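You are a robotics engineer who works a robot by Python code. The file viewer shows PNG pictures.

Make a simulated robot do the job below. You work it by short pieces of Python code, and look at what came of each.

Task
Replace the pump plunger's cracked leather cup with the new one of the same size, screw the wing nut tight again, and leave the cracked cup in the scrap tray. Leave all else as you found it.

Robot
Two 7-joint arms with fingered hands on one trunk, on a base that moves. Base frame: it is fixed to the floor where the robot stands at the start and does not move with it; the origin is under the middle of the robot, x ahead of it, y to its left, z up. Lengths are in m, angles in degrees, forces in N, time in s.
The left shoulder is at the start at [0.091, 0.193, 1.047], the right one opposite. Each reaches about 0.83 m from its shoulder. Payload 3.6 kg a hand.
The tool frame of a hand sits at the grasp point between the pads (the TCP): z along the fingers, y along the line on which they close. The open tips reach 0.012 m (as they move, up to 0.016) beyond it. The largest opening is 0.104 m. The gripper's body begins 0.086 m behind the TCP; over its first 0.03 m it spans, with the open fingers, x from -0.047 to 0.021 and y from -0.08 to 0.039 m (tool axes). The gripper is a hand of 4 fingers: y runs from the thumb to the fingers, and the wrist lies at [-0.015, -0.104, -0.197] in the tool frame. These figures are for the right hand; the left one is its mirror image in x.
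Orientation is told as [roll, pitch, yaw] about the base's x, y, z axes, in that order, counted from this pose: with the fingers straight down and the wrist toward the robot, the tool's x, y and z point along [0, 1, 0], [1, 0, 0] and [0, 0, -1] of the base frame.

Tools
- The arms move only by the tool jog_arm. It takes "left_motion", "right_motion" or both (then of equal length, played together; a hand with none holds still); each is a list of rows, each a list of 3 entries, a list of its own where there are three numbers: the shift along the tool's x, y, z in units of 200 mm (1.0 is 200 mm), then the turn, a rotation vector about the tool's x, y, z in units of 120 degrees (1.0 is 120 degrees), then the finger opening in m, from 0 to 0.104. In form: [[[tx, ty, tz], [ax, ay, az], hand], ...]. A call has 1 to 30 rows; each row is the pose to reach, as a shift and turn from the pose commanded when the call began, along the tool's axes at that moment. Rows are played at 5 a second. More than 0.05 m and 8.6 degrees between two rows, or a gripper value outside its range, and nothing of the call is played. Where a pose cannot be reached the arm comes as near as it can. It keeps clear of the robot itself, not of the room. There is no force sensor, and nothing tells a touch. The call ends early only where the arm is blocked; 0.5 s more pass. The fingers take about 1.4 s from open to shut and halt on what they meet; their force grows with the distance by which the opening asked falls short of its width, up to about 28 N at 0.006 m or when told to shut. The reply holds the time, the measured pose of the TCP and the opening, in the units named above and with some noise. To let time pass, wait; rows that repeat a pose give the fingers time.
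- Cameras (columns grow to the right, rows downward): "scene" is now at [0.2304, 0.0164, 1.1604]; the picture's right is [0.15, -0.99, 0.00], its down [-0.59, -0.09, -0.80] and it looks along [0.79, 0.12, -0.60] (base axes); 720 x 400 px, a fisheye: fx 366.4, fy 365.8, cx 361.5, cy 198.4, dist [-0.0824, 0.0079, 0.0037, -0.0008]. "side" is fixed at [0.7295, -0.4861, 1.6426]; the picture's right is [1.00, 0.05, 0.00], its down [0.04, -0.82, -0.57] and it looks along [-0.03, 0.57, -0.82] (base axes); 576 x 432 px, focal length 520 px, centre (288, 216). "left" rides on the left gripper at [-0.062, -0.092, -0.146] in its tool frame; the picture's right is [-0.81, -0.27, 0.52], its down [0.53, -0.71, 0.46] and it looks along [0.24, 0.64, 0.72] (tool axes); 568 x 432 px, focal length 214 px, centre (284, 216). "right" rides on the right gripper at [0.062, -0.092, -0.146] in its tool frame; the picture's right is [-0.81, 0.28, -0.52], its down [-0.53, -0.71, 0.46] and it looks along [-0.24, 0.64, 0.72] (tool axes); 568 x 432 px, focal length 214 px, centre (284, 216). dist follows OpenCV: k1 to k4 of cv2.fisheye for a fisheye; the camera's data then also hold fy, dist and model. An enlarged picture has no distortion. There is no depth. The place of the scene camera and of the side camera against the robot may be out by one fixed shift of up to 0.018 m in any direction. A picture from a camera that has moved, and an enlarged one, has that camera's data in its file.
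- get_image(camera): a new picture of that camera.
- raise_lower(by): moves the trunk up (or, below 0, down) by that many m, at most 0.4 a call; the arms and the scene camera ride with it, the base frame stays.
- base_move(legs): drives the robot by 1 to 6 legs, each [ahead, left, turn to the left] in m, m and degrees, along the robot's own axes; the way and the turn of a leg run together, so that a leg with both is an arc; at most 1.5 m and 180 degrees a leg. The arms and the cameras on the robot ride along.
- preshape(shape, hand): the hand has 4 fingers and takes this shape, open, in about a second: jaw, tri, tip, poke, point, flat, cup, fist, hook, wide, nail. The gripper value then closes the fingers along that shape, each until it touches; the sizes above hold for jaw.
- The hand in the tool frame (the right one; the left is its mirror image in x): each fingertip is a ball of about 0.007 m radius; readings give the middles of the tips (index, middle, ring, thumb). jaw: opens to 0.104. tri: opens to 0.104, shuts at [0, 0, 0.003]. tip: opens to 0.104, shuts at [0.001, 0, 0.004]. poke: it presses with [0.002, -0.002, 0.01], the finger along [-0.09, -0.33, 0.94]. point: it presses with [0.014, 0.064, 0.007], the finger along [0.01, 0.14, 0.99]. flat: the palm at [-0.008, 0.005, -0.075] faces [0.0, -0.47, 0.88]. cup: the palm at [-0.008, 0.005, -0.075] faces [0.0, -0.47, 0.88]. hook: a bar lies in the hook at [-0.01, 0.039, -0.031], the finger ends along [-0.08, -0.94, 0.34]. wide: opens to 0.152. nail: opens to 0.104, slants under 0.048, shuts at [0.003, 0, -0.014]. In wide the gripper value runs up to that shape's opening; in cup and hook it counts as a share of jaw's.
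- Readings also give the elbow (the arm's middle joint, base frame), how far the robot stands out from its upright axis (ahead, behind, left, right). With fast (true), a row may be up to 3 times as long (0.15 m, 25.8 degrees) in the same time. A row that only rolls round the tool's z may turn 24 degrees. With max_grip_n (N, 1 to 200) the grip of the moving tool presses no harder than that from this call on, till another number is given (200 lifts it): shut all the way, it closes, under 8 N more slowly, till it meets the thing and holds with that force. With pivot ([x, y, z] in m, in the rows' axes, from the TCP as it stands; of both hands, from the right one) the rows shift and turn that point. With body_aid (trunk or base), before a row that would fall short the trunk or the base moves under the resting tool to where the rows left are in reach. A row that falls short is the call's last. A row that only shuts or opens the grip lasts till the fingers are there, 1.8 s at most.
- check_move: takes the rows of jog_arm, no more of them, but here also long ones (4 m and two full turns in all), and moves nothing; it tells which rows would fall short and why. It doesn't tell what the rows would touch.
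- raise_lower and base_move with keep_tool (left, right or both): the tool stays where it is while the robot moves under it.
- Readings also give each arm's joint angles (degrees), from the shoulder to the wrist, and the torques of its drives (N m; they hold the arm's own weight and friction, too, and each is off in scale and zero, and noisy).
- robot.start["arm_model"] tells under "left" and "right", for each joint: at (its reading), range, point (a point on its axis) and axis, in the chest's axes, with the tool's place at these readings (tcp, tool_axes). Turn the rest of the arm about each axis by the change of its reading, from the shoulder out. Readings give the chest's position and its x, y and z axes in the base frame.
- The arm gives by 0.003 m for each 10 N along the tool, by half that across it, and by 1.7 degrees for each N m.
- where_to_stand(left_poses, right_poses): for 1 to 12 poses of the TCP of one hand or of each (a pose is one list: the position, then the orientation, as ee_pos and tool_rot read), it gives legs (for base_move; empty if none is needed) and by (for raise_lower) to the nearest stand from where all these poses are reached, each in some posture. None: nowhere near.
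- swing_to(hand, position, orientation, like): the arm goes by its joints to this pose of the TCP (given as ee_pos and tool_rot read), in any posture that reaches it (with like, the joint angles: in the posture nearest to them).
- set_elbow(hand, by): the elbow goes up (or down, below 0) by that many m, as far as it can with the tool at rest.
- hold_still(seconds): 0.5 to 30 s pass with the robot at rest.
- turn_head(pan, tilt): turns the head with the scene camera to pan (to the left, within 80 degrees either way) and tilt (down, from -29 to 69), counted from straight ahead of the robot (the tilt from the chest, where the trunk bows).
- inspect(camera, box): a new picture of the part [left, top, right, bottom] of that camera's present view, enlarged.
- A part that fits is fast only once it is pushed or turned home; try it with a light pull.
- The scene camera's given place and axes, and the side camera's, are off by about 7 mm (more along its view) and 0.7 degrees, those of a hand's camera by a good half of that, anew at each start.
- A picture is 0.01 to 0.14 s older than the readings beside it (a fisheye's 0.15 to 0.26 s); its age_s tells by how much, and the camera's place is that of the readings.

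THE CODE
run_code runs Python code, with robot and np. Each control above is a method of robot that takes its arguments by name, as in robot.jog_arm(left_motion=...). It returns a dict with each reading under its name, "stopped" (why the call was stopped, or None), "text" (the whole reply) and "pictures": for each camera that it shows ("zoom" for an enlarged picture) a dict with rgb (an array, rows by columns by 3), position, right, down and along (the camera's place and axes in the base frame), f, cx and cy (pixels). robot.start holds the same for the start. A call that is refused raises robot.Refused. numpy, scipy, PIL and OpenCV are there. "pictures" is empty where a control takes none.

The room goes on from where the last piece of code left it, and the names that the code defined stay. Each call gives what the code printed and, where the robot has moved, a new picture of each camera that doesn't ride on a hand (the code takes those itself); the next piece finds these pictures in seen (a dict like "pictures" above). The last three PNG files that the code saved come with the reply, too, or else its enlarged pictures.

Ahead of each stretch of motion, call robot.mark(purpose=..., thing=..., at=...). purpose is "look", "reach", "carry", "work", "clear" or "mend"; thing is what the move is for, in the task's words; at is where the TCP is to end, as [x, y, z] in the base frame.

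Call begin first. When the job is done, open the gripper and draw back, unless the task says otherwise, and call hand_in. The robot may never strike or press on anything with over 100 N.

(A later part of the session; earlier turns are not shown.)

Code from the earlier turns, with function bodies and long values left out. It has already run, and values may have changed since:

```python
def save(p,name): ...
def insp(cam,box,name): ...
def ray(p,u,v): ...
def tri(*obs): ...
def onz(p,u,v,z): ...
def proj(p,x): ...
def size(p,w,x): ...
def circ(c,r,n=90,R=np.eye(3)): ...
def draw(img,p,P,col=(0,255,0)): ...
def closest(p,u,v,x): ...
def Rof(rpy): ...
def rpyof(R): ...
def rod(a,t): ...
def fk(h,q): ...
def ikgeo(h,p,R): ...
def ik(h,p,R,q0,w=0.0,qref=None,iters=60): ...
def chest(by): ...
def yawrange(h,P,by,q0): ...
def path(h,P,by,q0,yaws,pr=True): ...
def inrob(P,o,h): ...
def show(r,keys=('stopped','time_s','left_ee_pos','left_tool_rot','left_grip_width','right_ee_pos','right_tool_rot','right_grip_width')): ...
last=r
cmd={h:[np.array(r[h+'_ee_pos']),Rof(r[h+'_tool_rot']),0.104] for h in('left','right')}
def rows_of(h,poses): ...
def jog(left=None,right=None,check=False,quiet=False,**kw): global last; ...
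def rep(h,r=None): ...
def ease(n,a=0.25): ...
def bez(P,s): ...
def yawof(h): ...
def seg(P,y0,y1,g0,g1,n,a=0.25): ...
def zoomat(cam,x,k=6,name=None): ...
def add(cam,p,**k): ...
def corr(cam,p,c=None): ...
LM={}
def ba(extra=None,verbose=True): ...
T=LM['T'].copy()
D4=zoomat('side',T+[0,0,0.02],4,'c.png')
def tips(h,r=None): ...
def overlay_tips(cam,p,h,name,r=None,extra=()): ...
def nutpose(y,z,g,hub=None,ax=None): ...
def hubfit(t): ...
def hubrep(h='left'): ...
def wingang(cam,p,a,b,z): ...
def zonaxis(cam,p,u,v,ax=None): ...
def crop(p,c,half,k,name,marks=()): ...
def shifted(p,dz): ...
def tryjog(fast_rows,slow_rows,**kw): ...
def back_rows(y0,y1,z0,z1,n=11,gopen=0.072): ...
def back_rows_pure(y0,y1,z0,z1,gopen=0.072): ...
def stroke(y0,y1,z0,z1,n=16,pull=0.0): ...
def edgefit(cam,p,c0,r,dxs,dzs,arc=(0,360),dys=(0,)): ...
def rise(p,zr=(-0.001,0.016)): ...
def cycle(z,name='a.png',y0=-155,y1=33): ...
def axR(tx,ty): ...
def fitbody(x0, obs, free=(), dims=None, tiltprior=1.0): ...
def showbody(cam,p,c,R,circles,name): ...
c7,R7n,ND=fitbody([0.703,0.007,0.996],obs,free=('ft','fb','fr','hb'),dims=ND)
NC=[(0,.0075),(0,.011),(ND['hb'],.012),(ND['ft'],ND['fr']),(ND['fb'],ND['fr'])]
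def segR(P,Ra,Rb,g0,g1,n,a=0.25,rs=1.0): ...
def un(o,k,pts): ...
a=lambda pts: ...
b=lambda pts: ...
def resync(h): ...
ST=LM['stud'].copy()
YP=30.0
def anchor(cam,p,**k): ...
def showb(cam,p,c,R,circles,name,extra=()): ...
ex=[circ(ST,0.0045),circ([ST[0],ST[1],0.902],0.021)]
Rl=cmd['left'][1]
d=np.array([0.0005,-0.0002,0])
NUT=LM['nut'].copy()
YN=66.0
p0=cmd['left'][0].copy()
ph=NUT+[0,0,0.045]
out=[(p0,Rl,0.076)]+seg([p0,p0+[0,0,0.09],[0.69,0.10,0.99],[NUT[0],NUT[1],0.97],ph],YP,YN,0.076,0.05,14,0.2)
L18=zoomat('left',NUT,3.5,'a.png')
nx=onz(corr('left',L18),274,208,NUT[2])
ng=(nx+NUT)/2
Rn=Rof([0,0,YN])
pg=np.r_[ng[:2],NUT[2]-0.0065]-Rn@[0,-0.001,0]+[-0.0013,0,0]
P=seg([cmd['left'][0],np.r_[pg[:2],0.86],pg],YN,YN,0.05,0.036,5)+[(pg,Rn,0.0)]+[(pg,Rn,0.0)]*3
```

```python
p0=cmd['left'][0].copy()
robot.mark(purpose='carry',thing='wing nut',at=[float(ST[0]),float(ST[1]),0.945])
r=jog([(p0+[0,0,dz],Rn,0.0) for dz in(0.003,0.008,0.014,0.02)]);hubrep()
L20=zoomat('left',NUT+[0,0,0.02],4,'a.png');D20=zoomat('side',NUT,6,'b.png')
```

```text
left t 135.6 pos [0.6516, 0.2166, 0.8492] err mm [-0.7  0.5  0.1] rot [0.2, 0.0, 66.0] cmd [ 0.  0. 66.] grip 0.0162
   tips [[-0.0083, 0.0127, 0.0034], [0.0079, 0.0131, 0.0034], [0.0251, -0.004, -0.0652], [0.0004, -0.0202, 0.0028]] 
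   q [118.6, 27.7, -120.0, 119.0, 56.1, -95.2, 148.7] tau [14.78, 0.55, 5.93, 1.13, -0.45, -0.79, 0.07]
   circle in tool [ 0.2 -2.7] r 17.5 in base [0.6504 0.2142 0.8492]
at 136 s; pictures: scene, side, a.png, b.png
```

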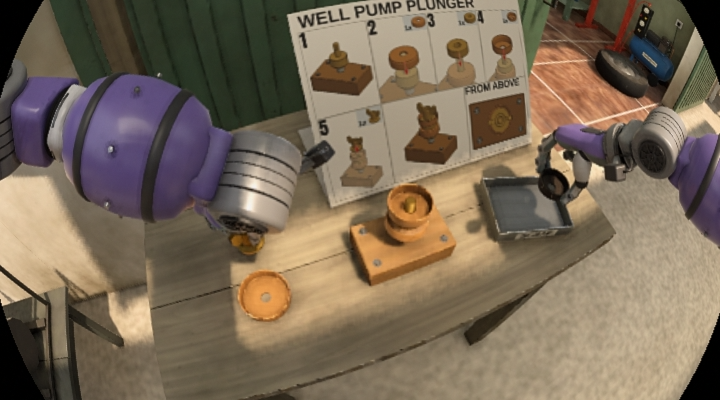

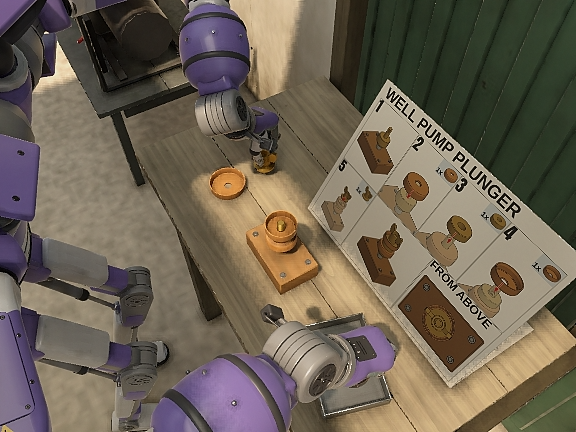

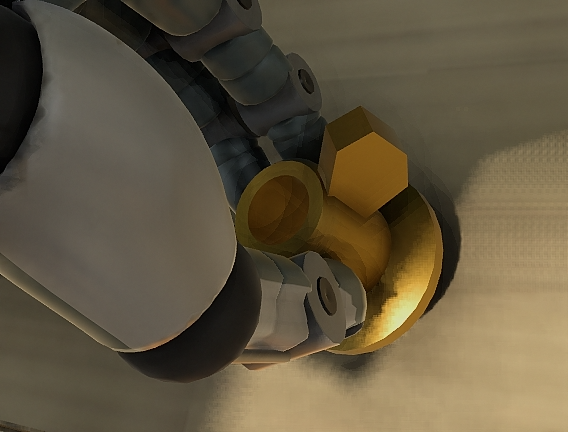

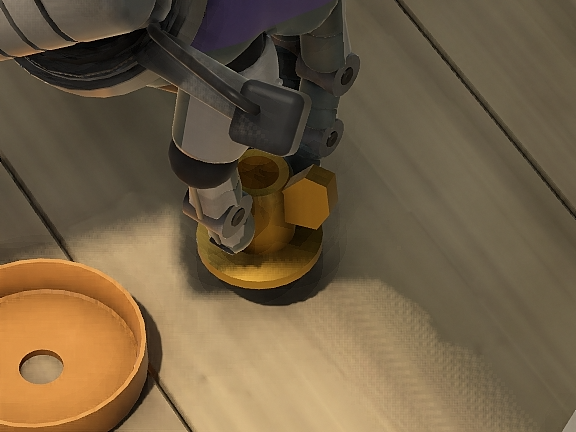

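```python
YP=33.0;Rl=Rof([0,0,YP]);pe=np.r_[ST[:2],0.959]-Rl@np.array([0.0,-0.002,0])
p0=cmd['left'][0].copy()
Lp=seg([p0,p0+[0,0,0.09],[0.675,0.15,0.995],[pe[0],pe[1]+0.02,0.995],pe+[0,0,0.02],pe],YN,YP,0,0,16,0.25)
print(np.round([p for p,_,_ in Lp],3))
r=jog(Lp);hubrep();r21=last
L21=zoomat('left',ST+[0,0,0.01],3.2,'a.png');D21=zoomat('side',ST+[0,0,0.012],5.5,'b.png');S21=zoomat('scene',ST+[0,0,0.008],3.6,'c.png');R21=zoomat('right',ST+[0,0,0.01],3)
```

```text
[[ 0.652  0.216  0.858]
 [ 0.653  0.214  0.875]
 [ 0.655  0.207  0.898]
 [ 0.659  0.192  0.923]
 [ 0.665  0.172  0.943]
 [ 0.671  0.148  0.959]
 [ 0.678  0.121  0.971]
 [ 0.684  0.094  0.978]
 [ 0.69   0.068  0.982]
 [ 0.694  0.045  0.982]
 [ 0.698  0.026  0.98 ]
 [ 0.7    0.012  0.976]
 [ 0.701  0.004  0.97 ]
 [ 0.702  0.001  0.965]
 [ 0.702  0.     0.961]
 [ 0.702 -0.     0.959]]
left t 139.2 pos [0.7023, 0.0002, 0.9606] err mm [0.6 0.3 1.6] rot [0.0, 0.3, 33.0] cmd [ 0.  0. 33.] grip 0.0162
   tips [[-0.0083, 0.0127, 0.0034], [0.0089, 0.0135, 0.0038], [0.0249, -0.0046, -0.0659], [0.0004, -0.0202, 0.0028]] 
   q [129.5, 0.1, -104.5, 107.8, 67.4, -94.2, 126.5] tau [15.06, 2.1, 7.17, -0.37, -0.77, -0.52, 0.04]
   circle in tool [ 1.  -2.4] r 17.8 in base [ 0.6997 -0.0003  0.9606]
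at 139 s; pictures: scene, side, a.png, b.png, c.png
```

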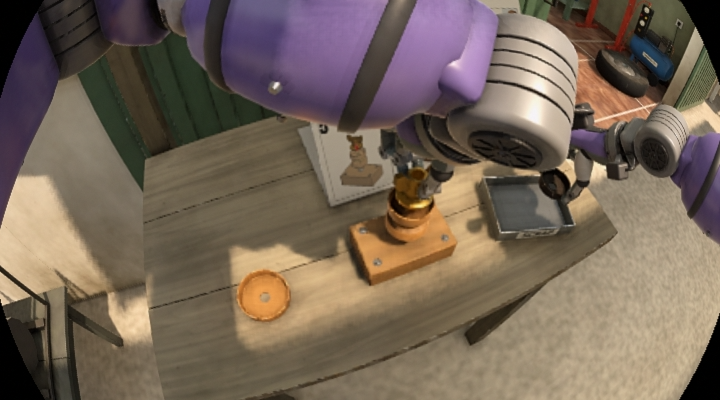

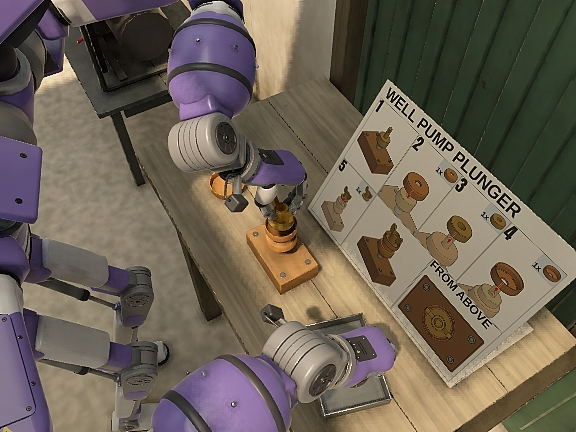

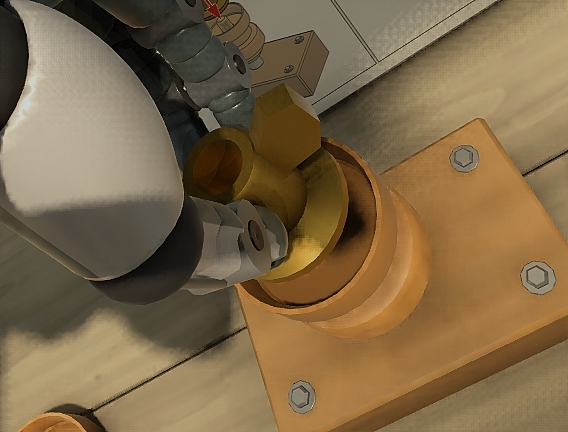

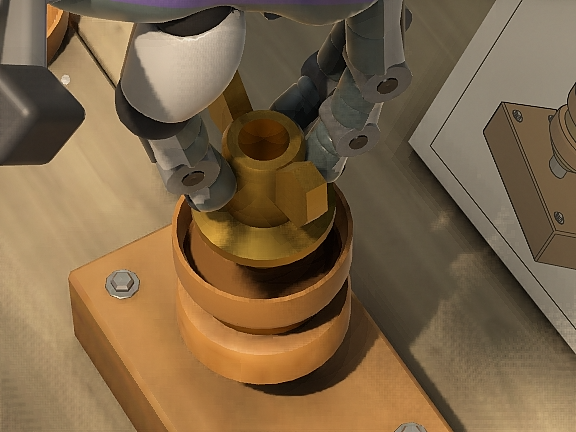

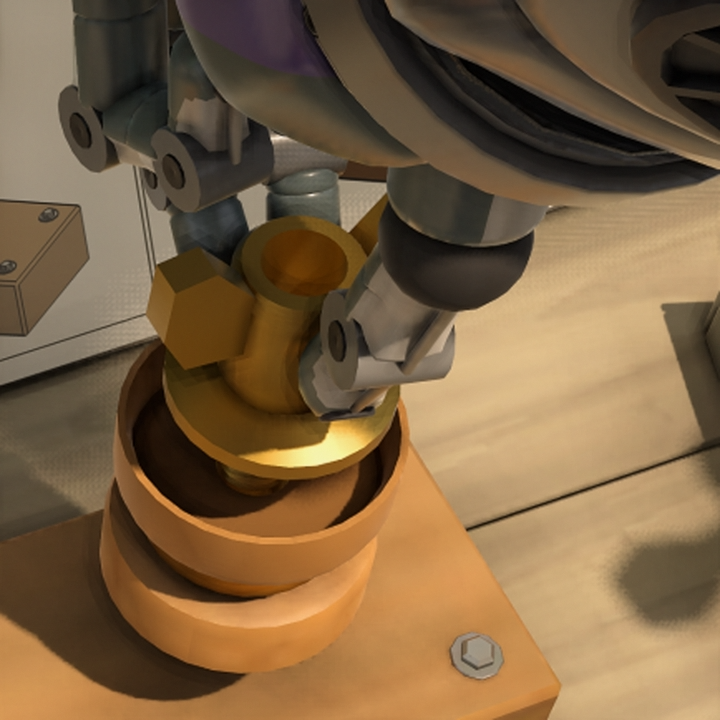

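```python
La=anchor('left',L21,FR=(464,157),NL=(301,396),NR=(538,276));Da=anchor('side',D21,NL=(122,283));Sa=anchor('scene',S21,NR=(478,652))
print(tri((corr('left',La),218,166),(corr('side',Da),264,139),(corr('scene',Sa),304,262)))
obs=[('left',La,(0,0),[(218,166)]),('side',Da,(0,0),[(264,139)]),('scene',Sa,(0,0),[(304,262)]),
('side',Da,('ft','fr'),[(191,207),(336,207),(263,261)]),('side',Da,('fb','fr'),[(263,268)]),
('scene',Sa,('ft','fr'),[(166,372),(290,468),(399,385)]),('scene',Sa,('fb','fr'),[(290,481)]),
('left',La,('ft','fr'),[(342,195),(275,280)]),('left',La,('fb','fr'),[(349,200)])]
cn,Rnn,_=fitbody([0.7,0,0.966],obs,dims=ND)
bot=cn+Rnn@[0,0,ND['fb']];print('bottom',bot,'stud',ST)
showb('left',La,cn,Rnn,NC,'a.png',ex);showb('side',Da,cn,Rnn,NC,'b.png',ex);showb('scene',Sa,cn,Rnn,NC,'c.png',ex)
```

```text
left anchor px [[0.4, 1.5], [1.6, 2.1], [0.9, 1.6]]
side anchor px [[0.1, 1.7]]
scene anchor px [[-3.7, -3.3]]
(array([ 0.7008, -0.0025,  0.9664]), [0.0006116030264354692, 0.0006120783874766924, 0.0002878204612144272])
pos [ 0.7006 -0.0027  0.9669] axis [-0.0029 -0.0083  1.    ] tilt deg 0.5 rms mm 0.44 {}
bottom [ 0.7007 -0.0024  0.9312] stud [ 0.7    -0.0012  0.9213]
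at 139 s; pictures: a.png, b.png, c.png
```

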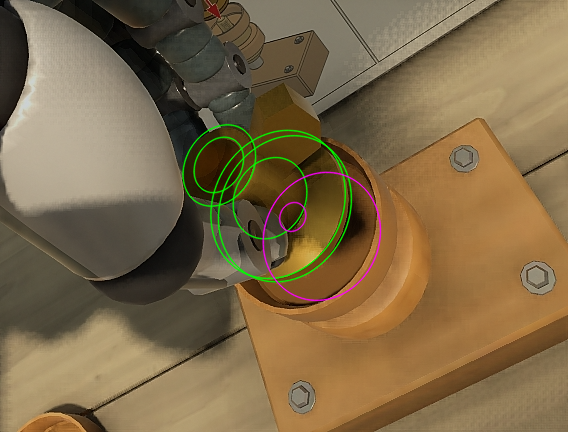

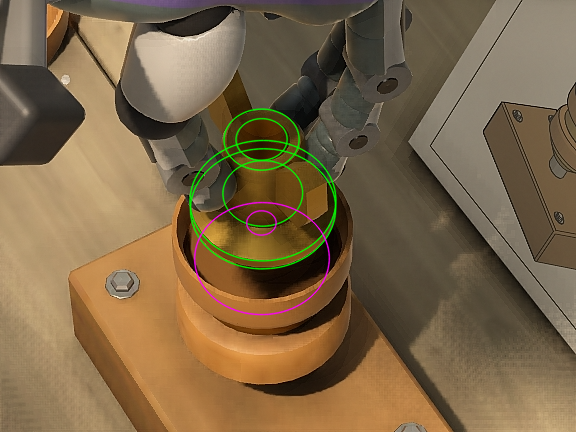

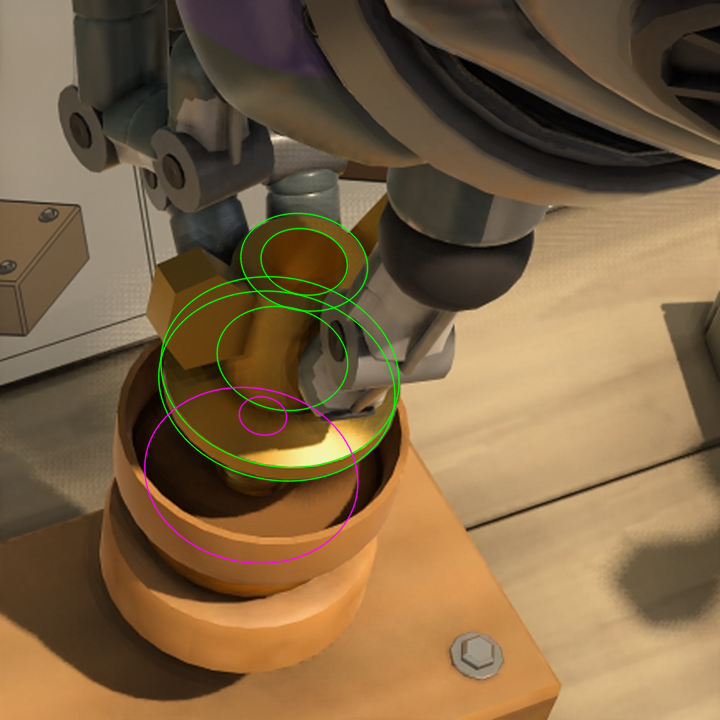

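```python
p0=cmd['left'][0].copy();d=np.array([-0.0005,0.0013,0])
r=jog([(p0+d*s+[0,0,dz],Rl,0.0) for s,dz in((0.7,-0.002),(1,-0.006),(1,-0.010),(1,-0.014),(1,-0.017),(1,-0.018))]);hubrep()
def nutstate(name='a.png',zr=(-0.002,0.016)):
    p=zoomat('side',T,6)
    res=edgefit('side',p,LM['T'],0.0075,np.arange(-0.003,0.0031,0.00025),np.arange(zr[0],zr[1],0.0002));print('rise',res);crop(p,(272,205),125,3,name);return p
print('ref start',edgefit('side',D4,LM['T'],0.0075,np.arange(-0.003,0.0031,0.00025),np.arange(-0.003,0.003,0.0002)))
D22=nutstate();S22=zoomat('scene',ST+[0,0,0.005],4,'c.png');L22=zoomat('left',ST+[0,0,0.01],4,'b.png')
```

```text
left t 140.7 pos [0.7011, 0.0003, 0.9423] err mm [-0.1 -0.9  1.3] rot [0.0, 0.2, 33.0] cmd [ 0.  0. 33.] grip 0.0168
   tips [[-0.0083, 0.0127, 0.0034], [0.0089, 0.0135, 0.0038], [0.0249, -0.0046, -0.0659], [0.0008, -0.0198, 0.0035]] 
   q [127.4, -0.5, -107.2, 107.4, 65.2, -92.4, 127.9] tau [13.47, 1.82, 5.46, -1.0, -0.63, -0.5, 0.03]
   circle in tool [ 1.  -2.2] r 17.6 in base [ 0.6987 -0.0001  0.9423]
ref start (np.float64(31.8), array([ 0. ,  0. , -0.6]))
rise (np.float64(24.6), array([0. , 0. , 7.4]))
at 141 s; pictures: scene, side, a.png, c.png, b.png
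```

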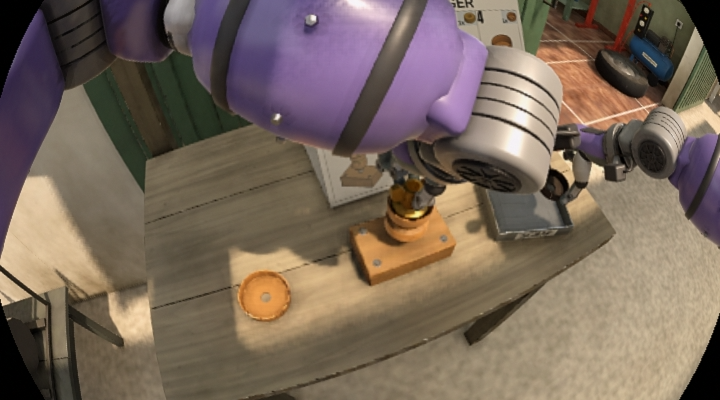

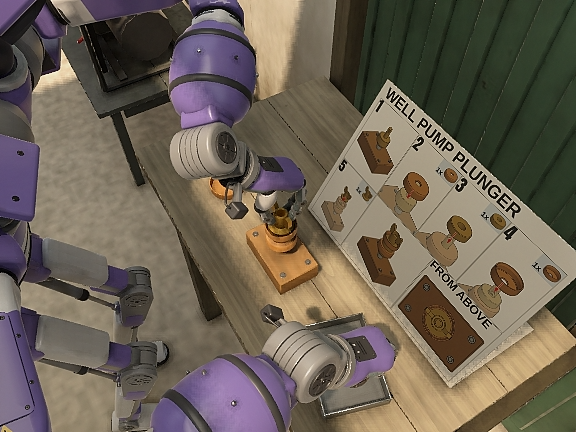

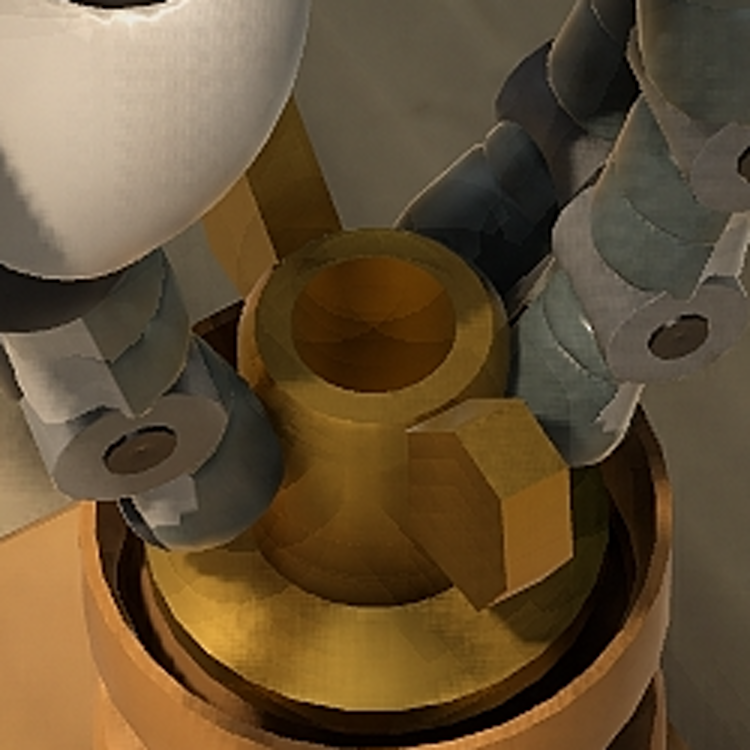

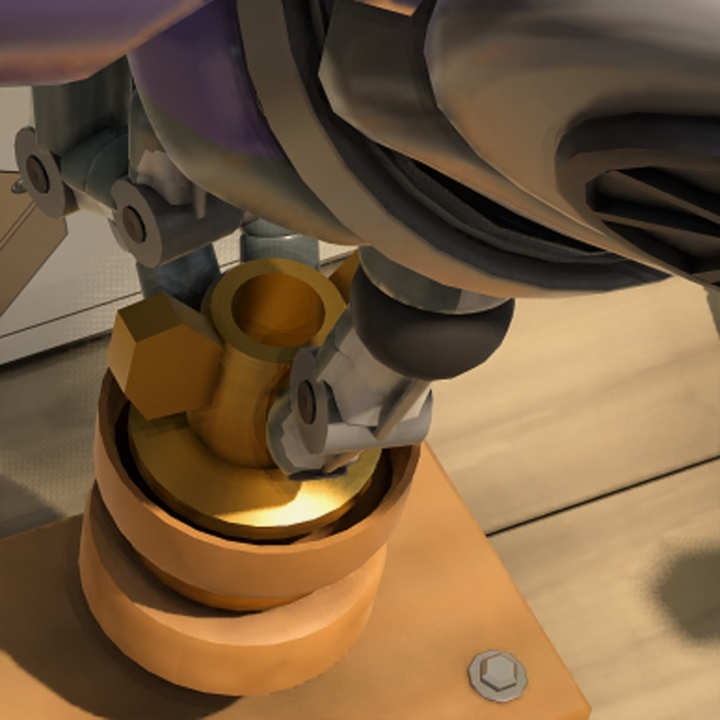

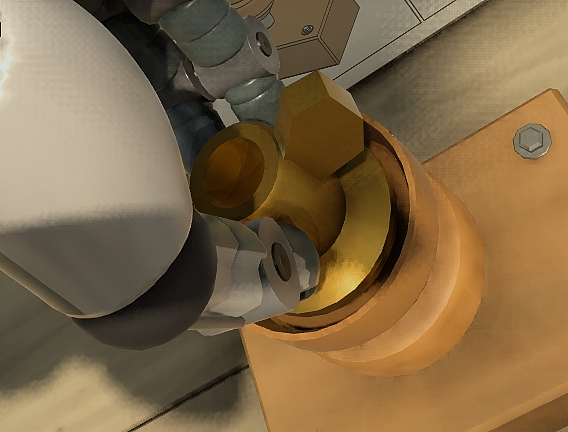

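```python
AX=np.array([0.7003,-0.0008]);HUB=np.array([-0.0006,-0.002,0])
robot.mark(purpose='work',thing='wing nut',at=[float(AX[0]),float(AX[1]),0.936])
z0=cmd['left'][0][2]
P=[nutpose(33,z0-0.001,0.0)]+[nutpose(33-188*s,z0-0.001-0.0012*s,0.0) for s in ease(19,0.3)]
r=jog(P,max_grip_n=12);hubrep()
D23=zoomat('side',T,6,'a.png');S23=zoomat('scene',ST+[0,0,0.01],4,'c.png');R23=zoomat('right',ST+[0,0,0.015],4,'b.png')
```

```text
left t 145.1 pos [0.699, -0.0017, 0.9409] err mm [0.3 0.5 2.1] rot [0.0, -0.2, -155.2] cmd [   0.    0. -155.] grip 0.0154
   tips [[-0.0083, 0.0127, 0.0034], [0.0084, 0.0122, 0.0047], [0.0249, -0.0046, -0.0659], [0.0, -0.0183, 0.0024]] 
   q [113.8, -2.6, -94.8, 59.2, 125.0, -96.4, -108.1] tau [15.63, -0.3, 4.85, 0.25, 0.07, -0.14, -0.1]
   circle in tool [-0.4 -1.8] r 16.5 in base [ 0.7005 -0.0006  0.9409]
at 145 s; pictures: scene, side, a.png, c.png, b.png
```

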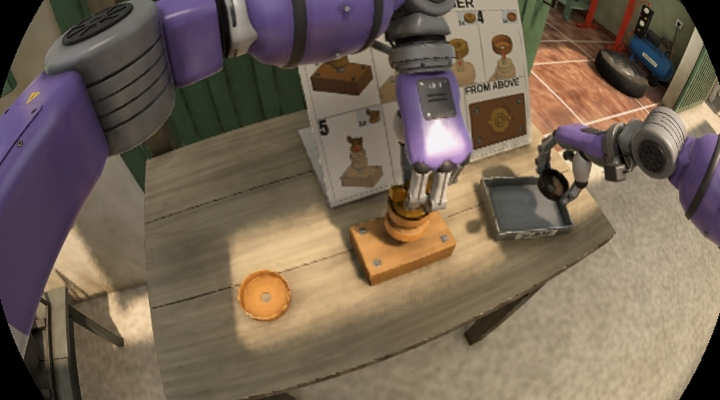

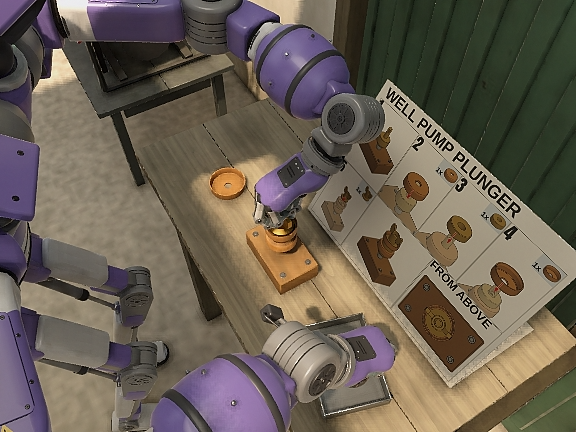

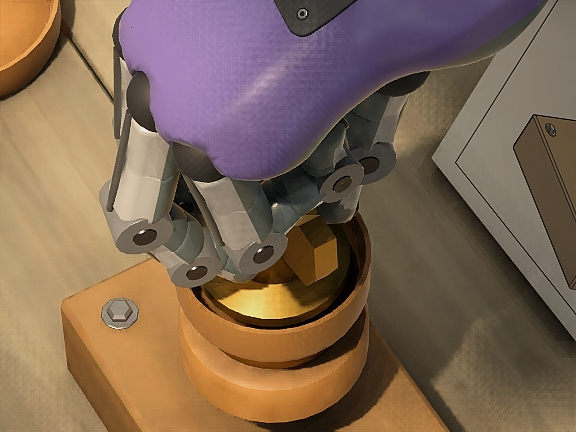

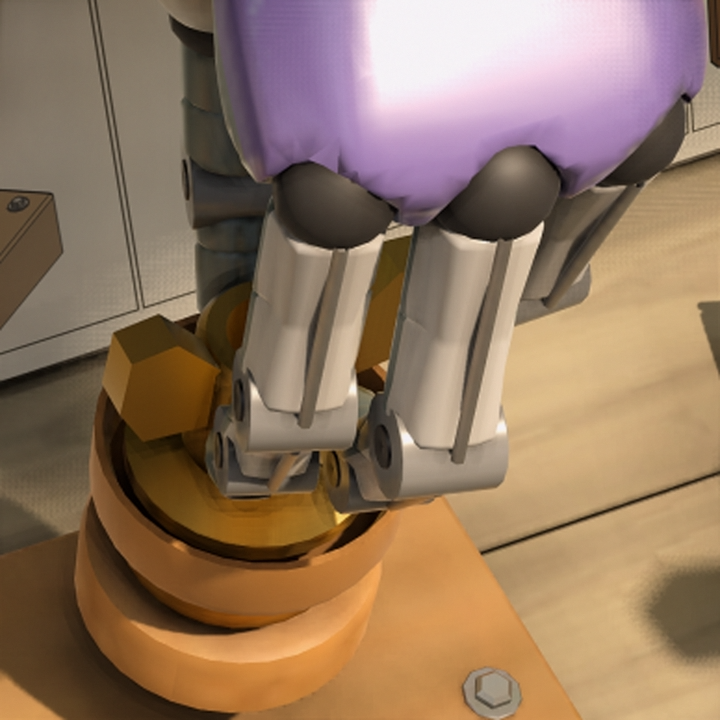

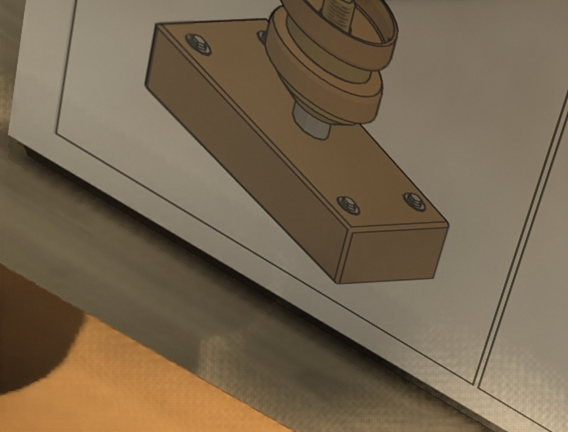

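```python
HUB=np.array([-0.0003,-0.0017,0])
r=jog(back_rows(-155,30,cmd['left'][0][2]+0.001,0.9405,12),max_grip_n=12);hubrep()
D24=nutstate()
```

```text
left t 151.4 pos [0.7035, 0.0002, 0.9405] err mm [ 1.9 -0.1  0. ] rot [-0.2, 0.0, 29.9] cmd [ 0.  0. 30.] grip 0.0177
   tips [[-0.009, 0.0119, 0.0042], [0.0084, 0.0122, 0.0047], [0.0253, -0.0078, -0.0569], [-0.0001, -0.0196, 0.003]] 
   q [125.7, 1.1, -105.0, 108.8, 62.3, -93.7, 124.6] tau [13.89, 1.0, 6.54, -0.01, -0.71, -0.65, 0.05]
   circle in tool [-0.  -2.6] r 17.0 in base [ 0.7013 -0.0011  0.9405]
rise (np.float64(23.5), array([0. , 0. , 6.4]))
at 151 s; pictures: scene, side, a.png
```

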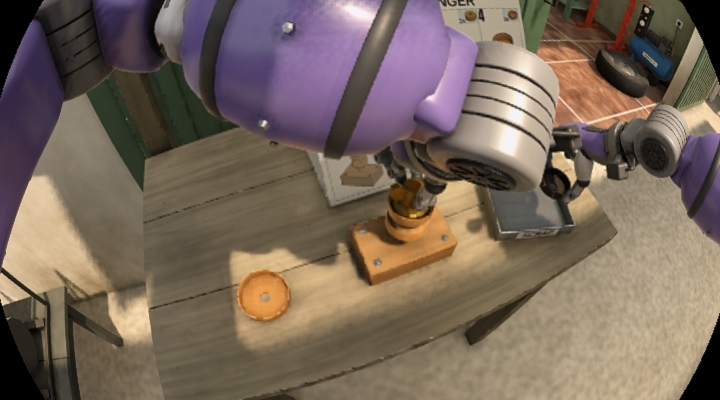

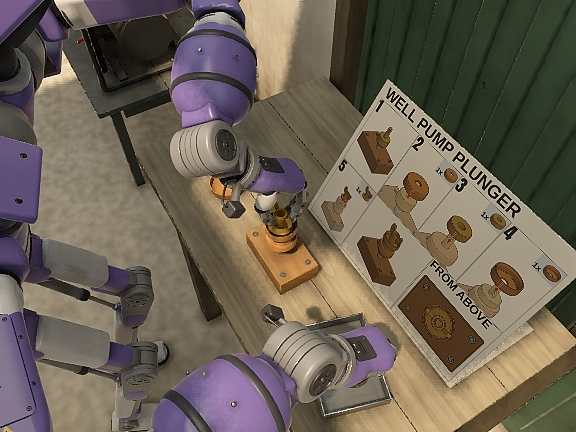

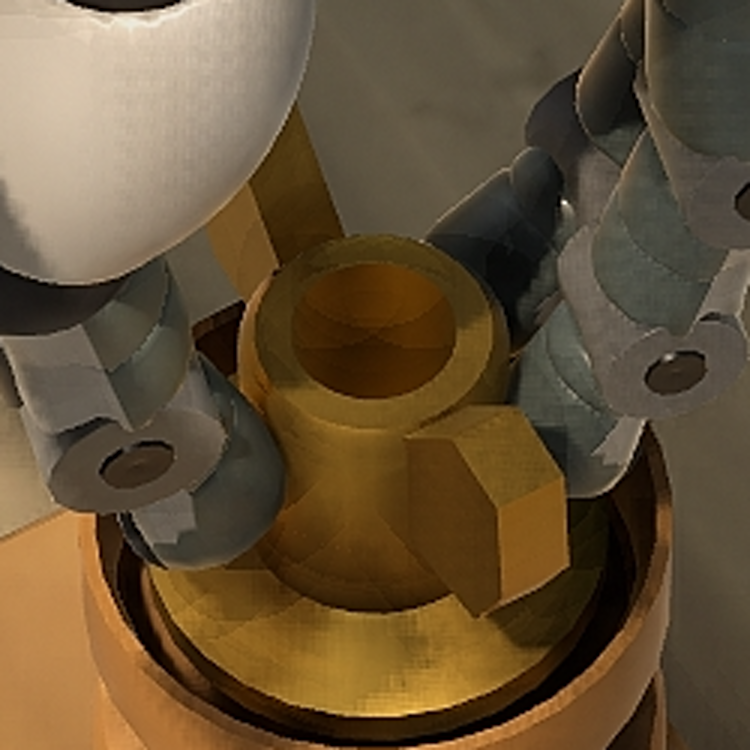

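```python
def rise_val(p): return edgefit('side',p,LM['T'],0.0075,np.arange(-0.001,0.0011,0.00025),np.arange(-0.003,0.010,0.0002))[1][2]
def tighten_cycle(name):
    z=cmd['left'][0][2]
    r=jog(stroke(30,-155,z,z-0.0012,16)+back_rows_from(nutpose(-155,z-0.0012,0),-155,30,z-0.0012,z-0.001),max_grip_n=12)
    p=nutstate(name);return rise_val(p)
def back_rows_from(pose,y0,y1,z0,z1,n=12,gopen=0.072):
    rows=[(pose[0],pose[1],gopen)]
    for s in ease(n,0.25):
        y=y0+(y1-y0)*s;rem=abs(y1-y)
        rows.append(nutpose(y,z0+(z1-z0)*s,gopen if rem>25 else 0.05))
    rows.append(nutpose(y1,z1,0.0));return rows
prev=6.4
for i,nm in enumerate(('a.png','b.png','c.png')):
    v=tighten_cycle(nm)
    if abs(prev-v-1)>0.45 or last['stopped']:print('unexpected');break
    prev=v
```

```text
left t 161.3 pos [0.6997, 0.0008, 0.9377] err mm [-1.9  0.5 -1.8] rot [0.1, -0.1, 29.8] cmd [ 0.  0. 30.] grip 0.0163
   tips [[-0.0081, 0.0129, 0.0036], [0.0088, 0.0115, 0.0024], [0.0243, -0.0065, -0.0615], [0.0006, -0.0174, 0.0034]] 
   q [121.8, 1.8, -102.7, 108.7, 59.4, -96.8, 123.0] tau [14.9, 1.34, 7.16, -0.5, -0.98, -0.55, 0.09]
rise (np.float64(23.9), array([0. , 0. , 5.4]))
left t 170.9 pos [0.7021, 0.0005, 0.9391] err mm [0.5 0.2 0.6] rot [0.1, -0.2, 29.8] cmd [ 0.  0. 30.] grip 0.0172
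   tips [[-0.0095, 0.0139, 0.004], [0.0084, 0.0137, 0.0043], [0.0251, -0.0062, -0.0554], [0.001, -0.018, 0.0027]] 
   q [120.4, 2.1, -101.5, 108.7, 58.1, -98.2, 122.2] tau [13.7, 0.39, 6.72, 0.23, -0.67, -0.58, 0.1]
rise (np.float64(22.9), array([0. , 0. , 4.6]))
left t 180.4 pos [0.7027, 0.0007, 0.9384] err mm [1.1 0.4 0.9] rot [0.0, -0.1, 29.8] cmd [ 0.  0. 30.] grip 0.0202
   tips [[-0.0091, 0.0132, 0.004], [0.009, 0.014, 0.0039], [0.0248, -0.0073, -0.0546], [0.0003, -0.0218, 0.0026]] 
   q [119.6, 2.3, -101.3, 108.4, 57.5, -98.3, 121.8] tau [13.57, -0.09, 6.83, 0.53, -0.35, -0.34, 0.0]
rise (np.float64(23.8), array([0. , 0. , 3.4]))
at 180 s; pictures: scene, side, a.png, b.png, c.png
```

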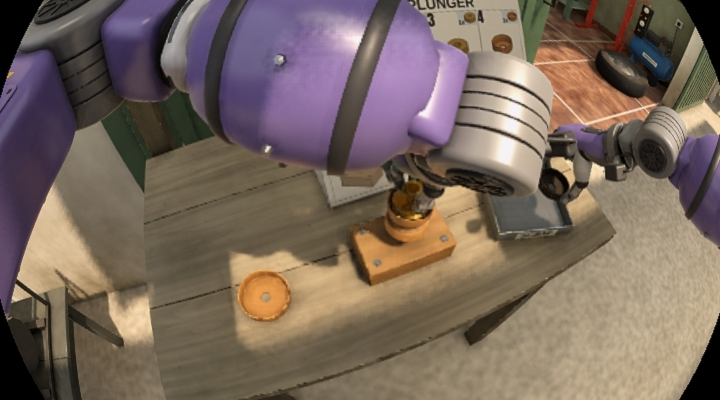

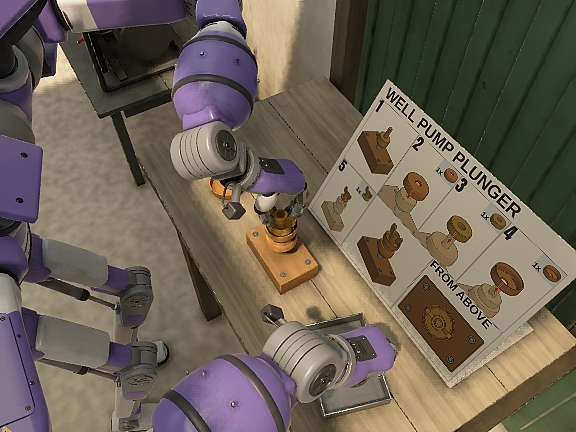

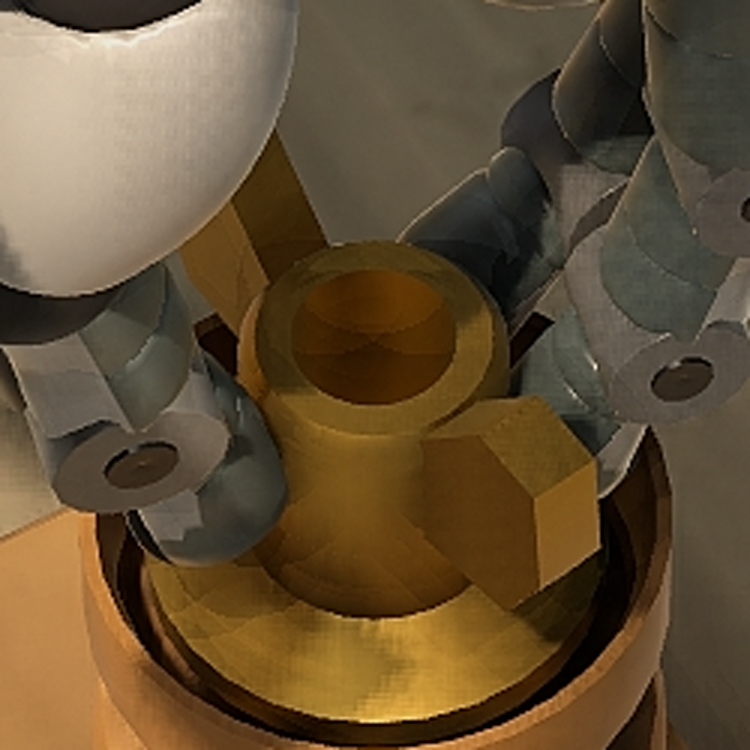

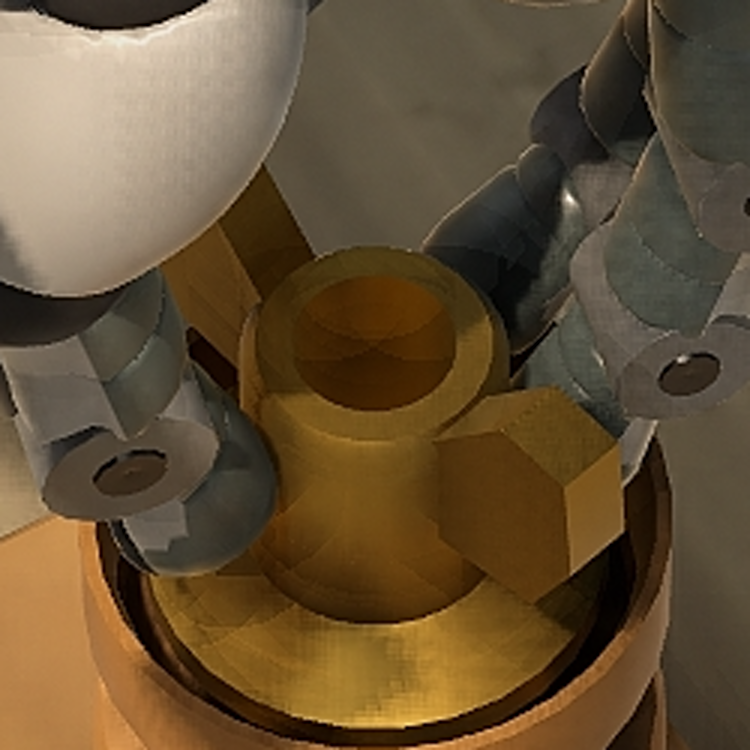

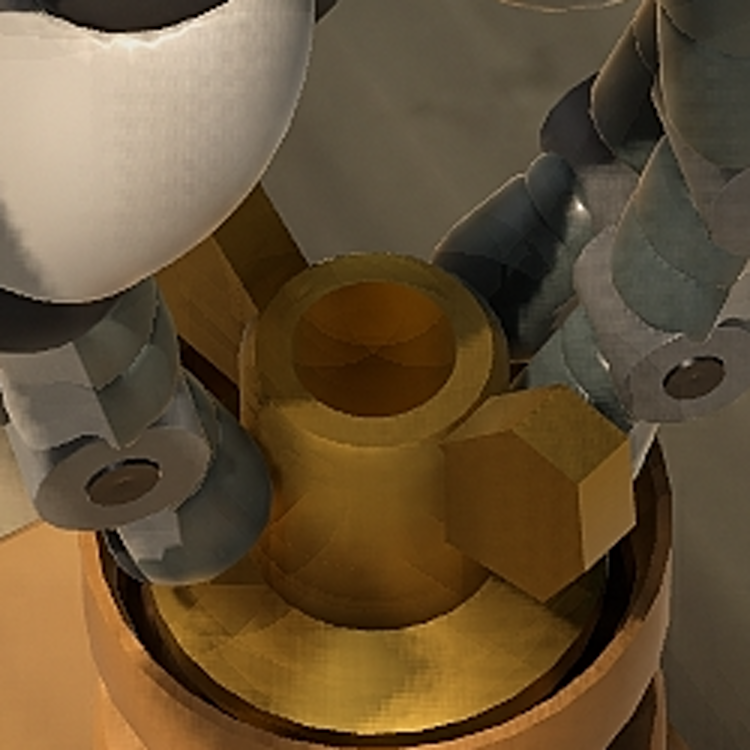

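```python
def tighten_cycle(name,y1=-157,yb=33):
    z=cmd['left'][0][2];y0=yawof('left')
    r=jog([nutpose(y0,z,0.0)]+stroke(y0,y1,z,z-0.0012,15)+back_rows_from(nutpose(y1,z-0.0012,0),y1,yb,z-0.0012,z-0.001),max_grip_n=14)
    p=nutstate(name);return rise_val(p)
prev=3.5
for i,nm in enumerate(('a.png','b.png','c.png')):
    v=tighten_cycle(nm)
    if abs(prev-v-1)>0.45 or last['stopped']:print('unexpected');break
    prev=v
```

```text
left t 189.7 pos [0.7013, 0.0005, 0.9359] err mm [-0.3  0.1 -0.6] rot [0.1, 0.0, 32.7] cmd [ 0.  0. 33.] grip 0.0174
   tips [[-0.0089, 0.015, 0.004], [0.0101, 0.0149, 0.0035], [0.0249, -0.0072, -0.0566], [0.0005, -0.0178, 0.0032]] 
   q [118.7, 1.3, -100.3, 107.4, 58.1, -100.8, 123.7] tau [14.17, 0.38, 6.66, 0.3, -0.9, -0.68, 0.11]
rise (np.float64(22.7), array([0. , 0. , 2.6]))
left t 199.3 pos [0.7021, 0.0004, 0.935] err mm [ 0.5  0.  -0.5] rot [-0.1, 0.0, 32.6] cmd [ 0.  0. 33.] grip 0.0155
   tips [[-0.0091, 0.0117, 0.0036], [0.0091, 0.0134, 0.0027], [0.0247, -0.0067, -0.0601], [0.0001, -0.019, 0.0034]] 
   q [117.4, 1.7, -99.5, 107.4, 56.7, -101.5, 122.8] tau [14.72, 0.87, 7.18, 0.32, -0.66, -0.64, 0.01]
rise (np.float64(19.8), array([0. , 0. , 1.6]))
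left t 209.0 pos [0.7035, 0.0012, 0.9322] err mm [ 1.9  0.8 -2.3] rot [0.1, -0.1, 32.9] cmd [ 0.  0. 33.] grip 0.0161
   tips [[-0.0087, 0.0112, 0.0036], [0.0093, 0.0112, 0.0038], [0.0259, -0.0069, -0.0578], [0.0, -0.0203, 0.0023]] 
   q [116.3, 1.7, -98.8, 107.0, 55.8, -102.4, 122.3] tau [13.89, -0.85, 7.0, 1.34, -0.48, -0.25, 0.05]
rise (np.float64(21.9), array([0. , 0. , 0.4]))
at 209 s; pictures: scene, side, a.png, b.png, c.png
```

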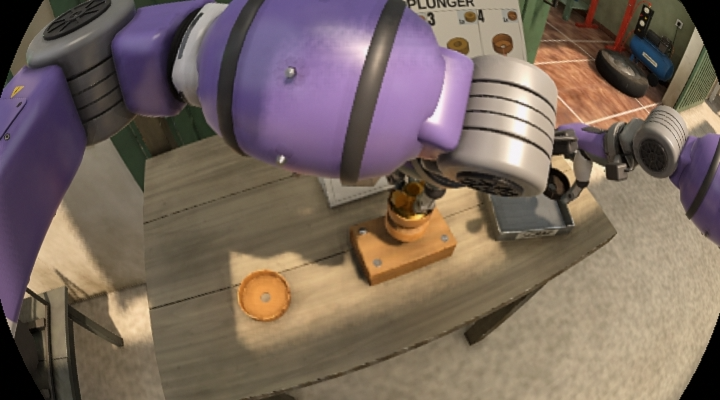

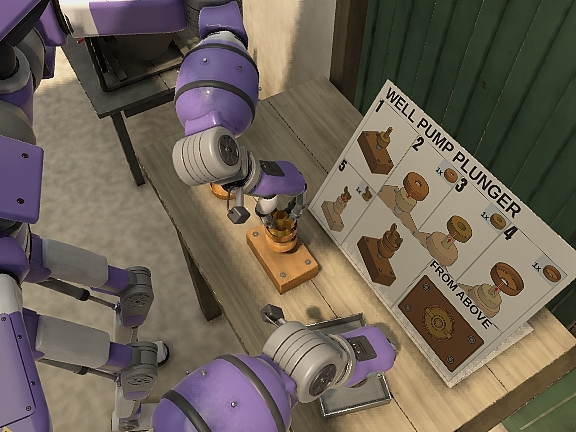

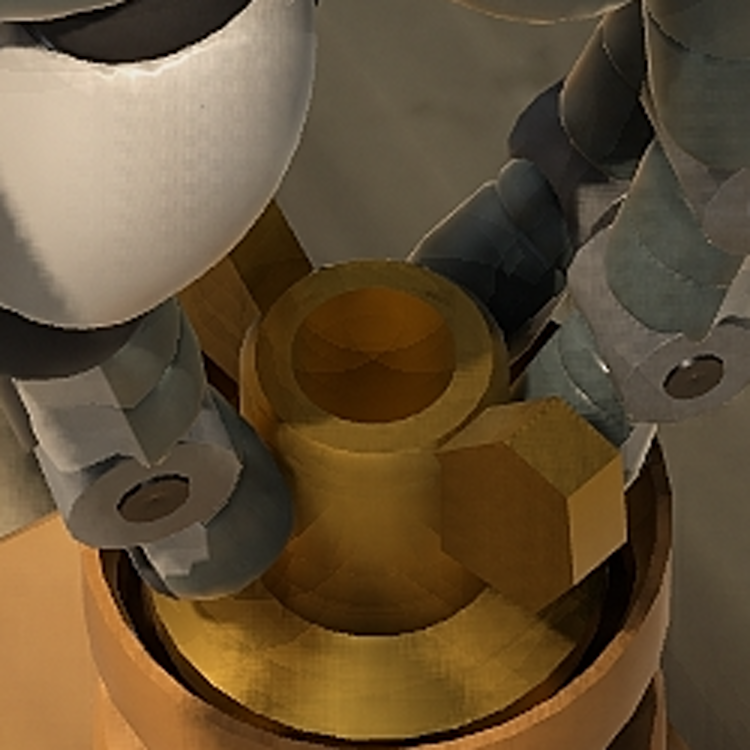

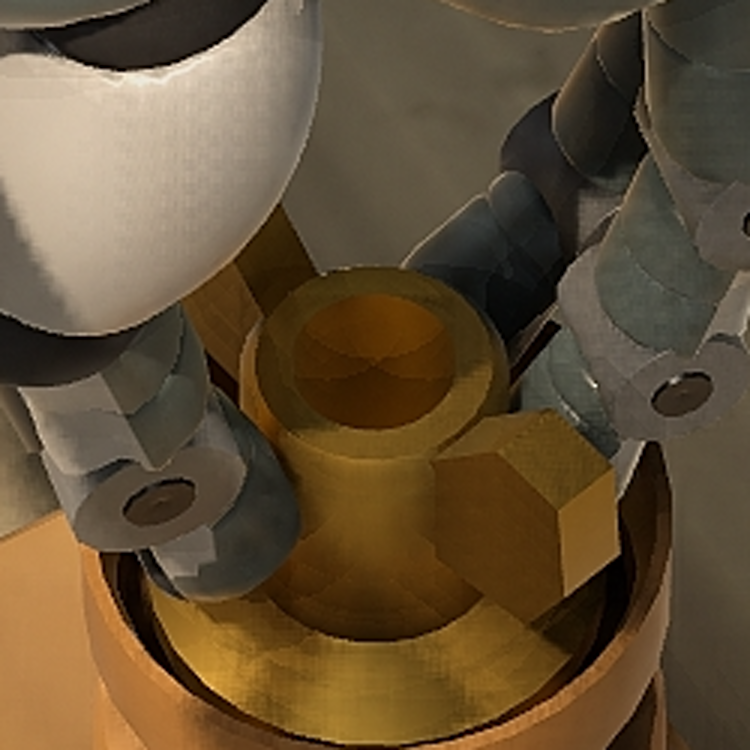

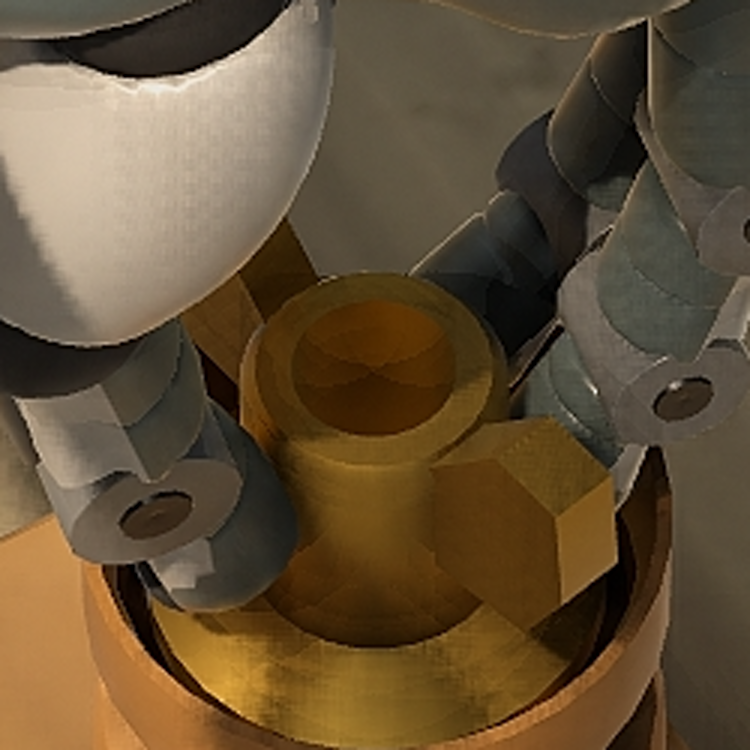

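```python
z=cmd['left'][0][2]
r=jog([nutpose(33,z,0.0)]+stroke(33,-157,z,z-0.0006,19),max_grip_n=20);hubrep()
D25=zoomat('side',T,6,'b.png');S25=zoomat('scene',ST+[0,0,0.01],4,'c.png')
```

```text
left t 213.5 pos [0.698, -0.0026, 0.9335] err mm [-0.9 -0.9 -0.4] rot [0.4, -0.6, -157.1] cmd [   0.    0. -157.] grip 0.0128
   tips [[-0.0103, 0.0104, 0.0036], [0.0037, 0.0119, 0.0049], [0.0245, -0.0037, -0.066], [0.0025, -0.0177, 0.0024]] 
   q [111.7, -3.1, -92.1, 58.4, 121.9, -98.5, -109.2] tau [19.92, 0.5, 6.54, -0.47, -0.18, -0.19, -0.03]
   circle in tool [-1.8 -2.7] r 15.6 in base [0.6998 0.0001 0.9335]
at 213 s; pictures: scene, side, b.png, c.png
```

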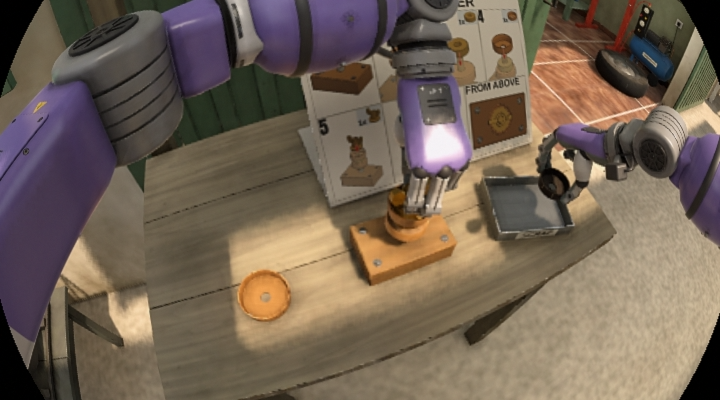

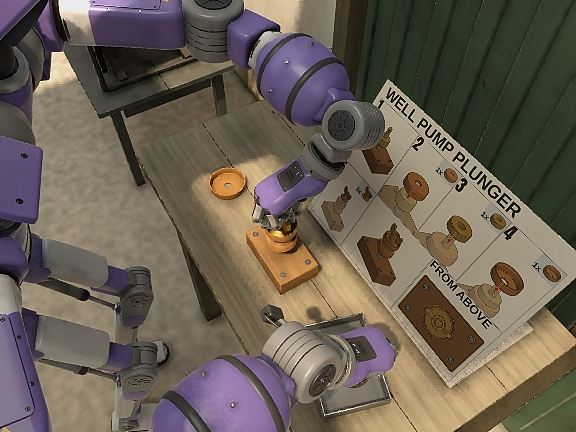

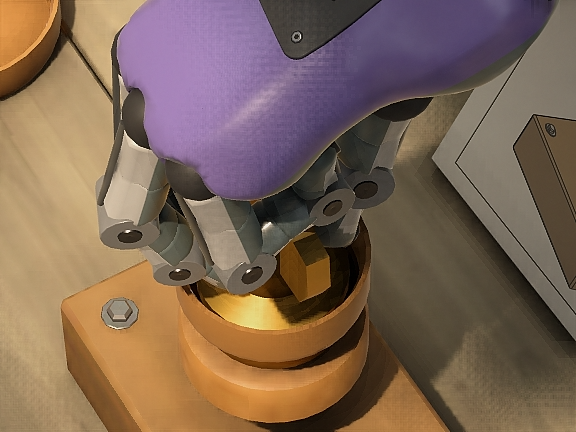

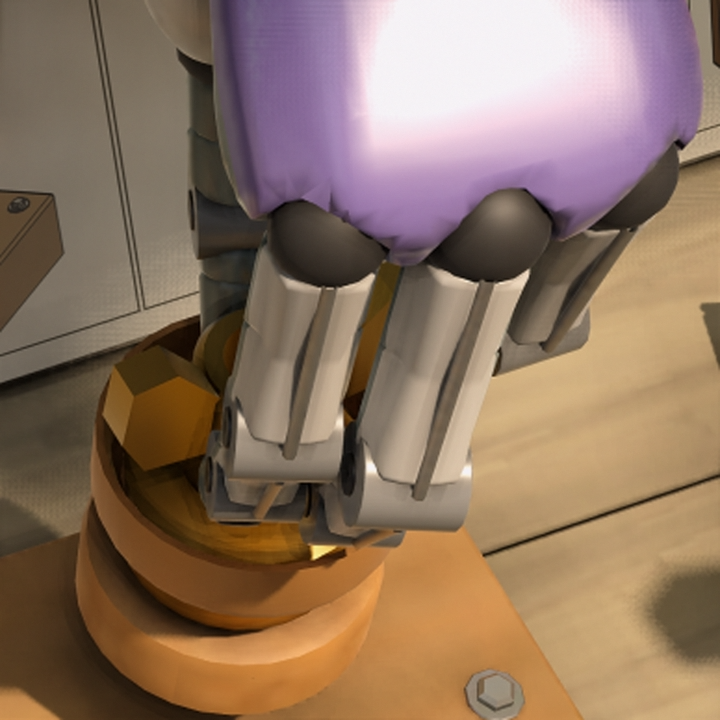

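```python
HUB=np.array([0,-0.0015,0])
r=jog(back_rows(-157,28,cmd['left'][0][2]+0.0005,0.9355,12),max_grip_n=28);hubrep()
D26=nutstate();L26=zoomat('left',T,4,'b.png')
```

```text
left t 220.1 pos [0.7022, -0.0007, 0.9355] err mm [ 0.6 -0.6  0. ] rot [-0.1, -0.1, 27.7] cmd [ 0.  0. 28.] grip 0.0159
   tips [[-0.0089, 0.0114, 0.004], [0.0092, 0.0122, 0.0039], [0.0252, -0.0072, -0.0568], [-0.0012, -0.0192, 0.0028]] 
   q [115.0, 3.5, -97.2, 109.2, 52.8, -101.6, 117.2] tau [13.67, -0.35, 6.74, 0.78, -0.62, -0.61, 0.07]
   circle in tool [ 0.8 -2.4] r 16.9 in base [ 0.6997 -0.0011  0.9355]
rise (np.float64(24.8), array([ 0. ,  0. , -0.4]))
at 220 s; pictures: scene, side, a.png, b.png
```

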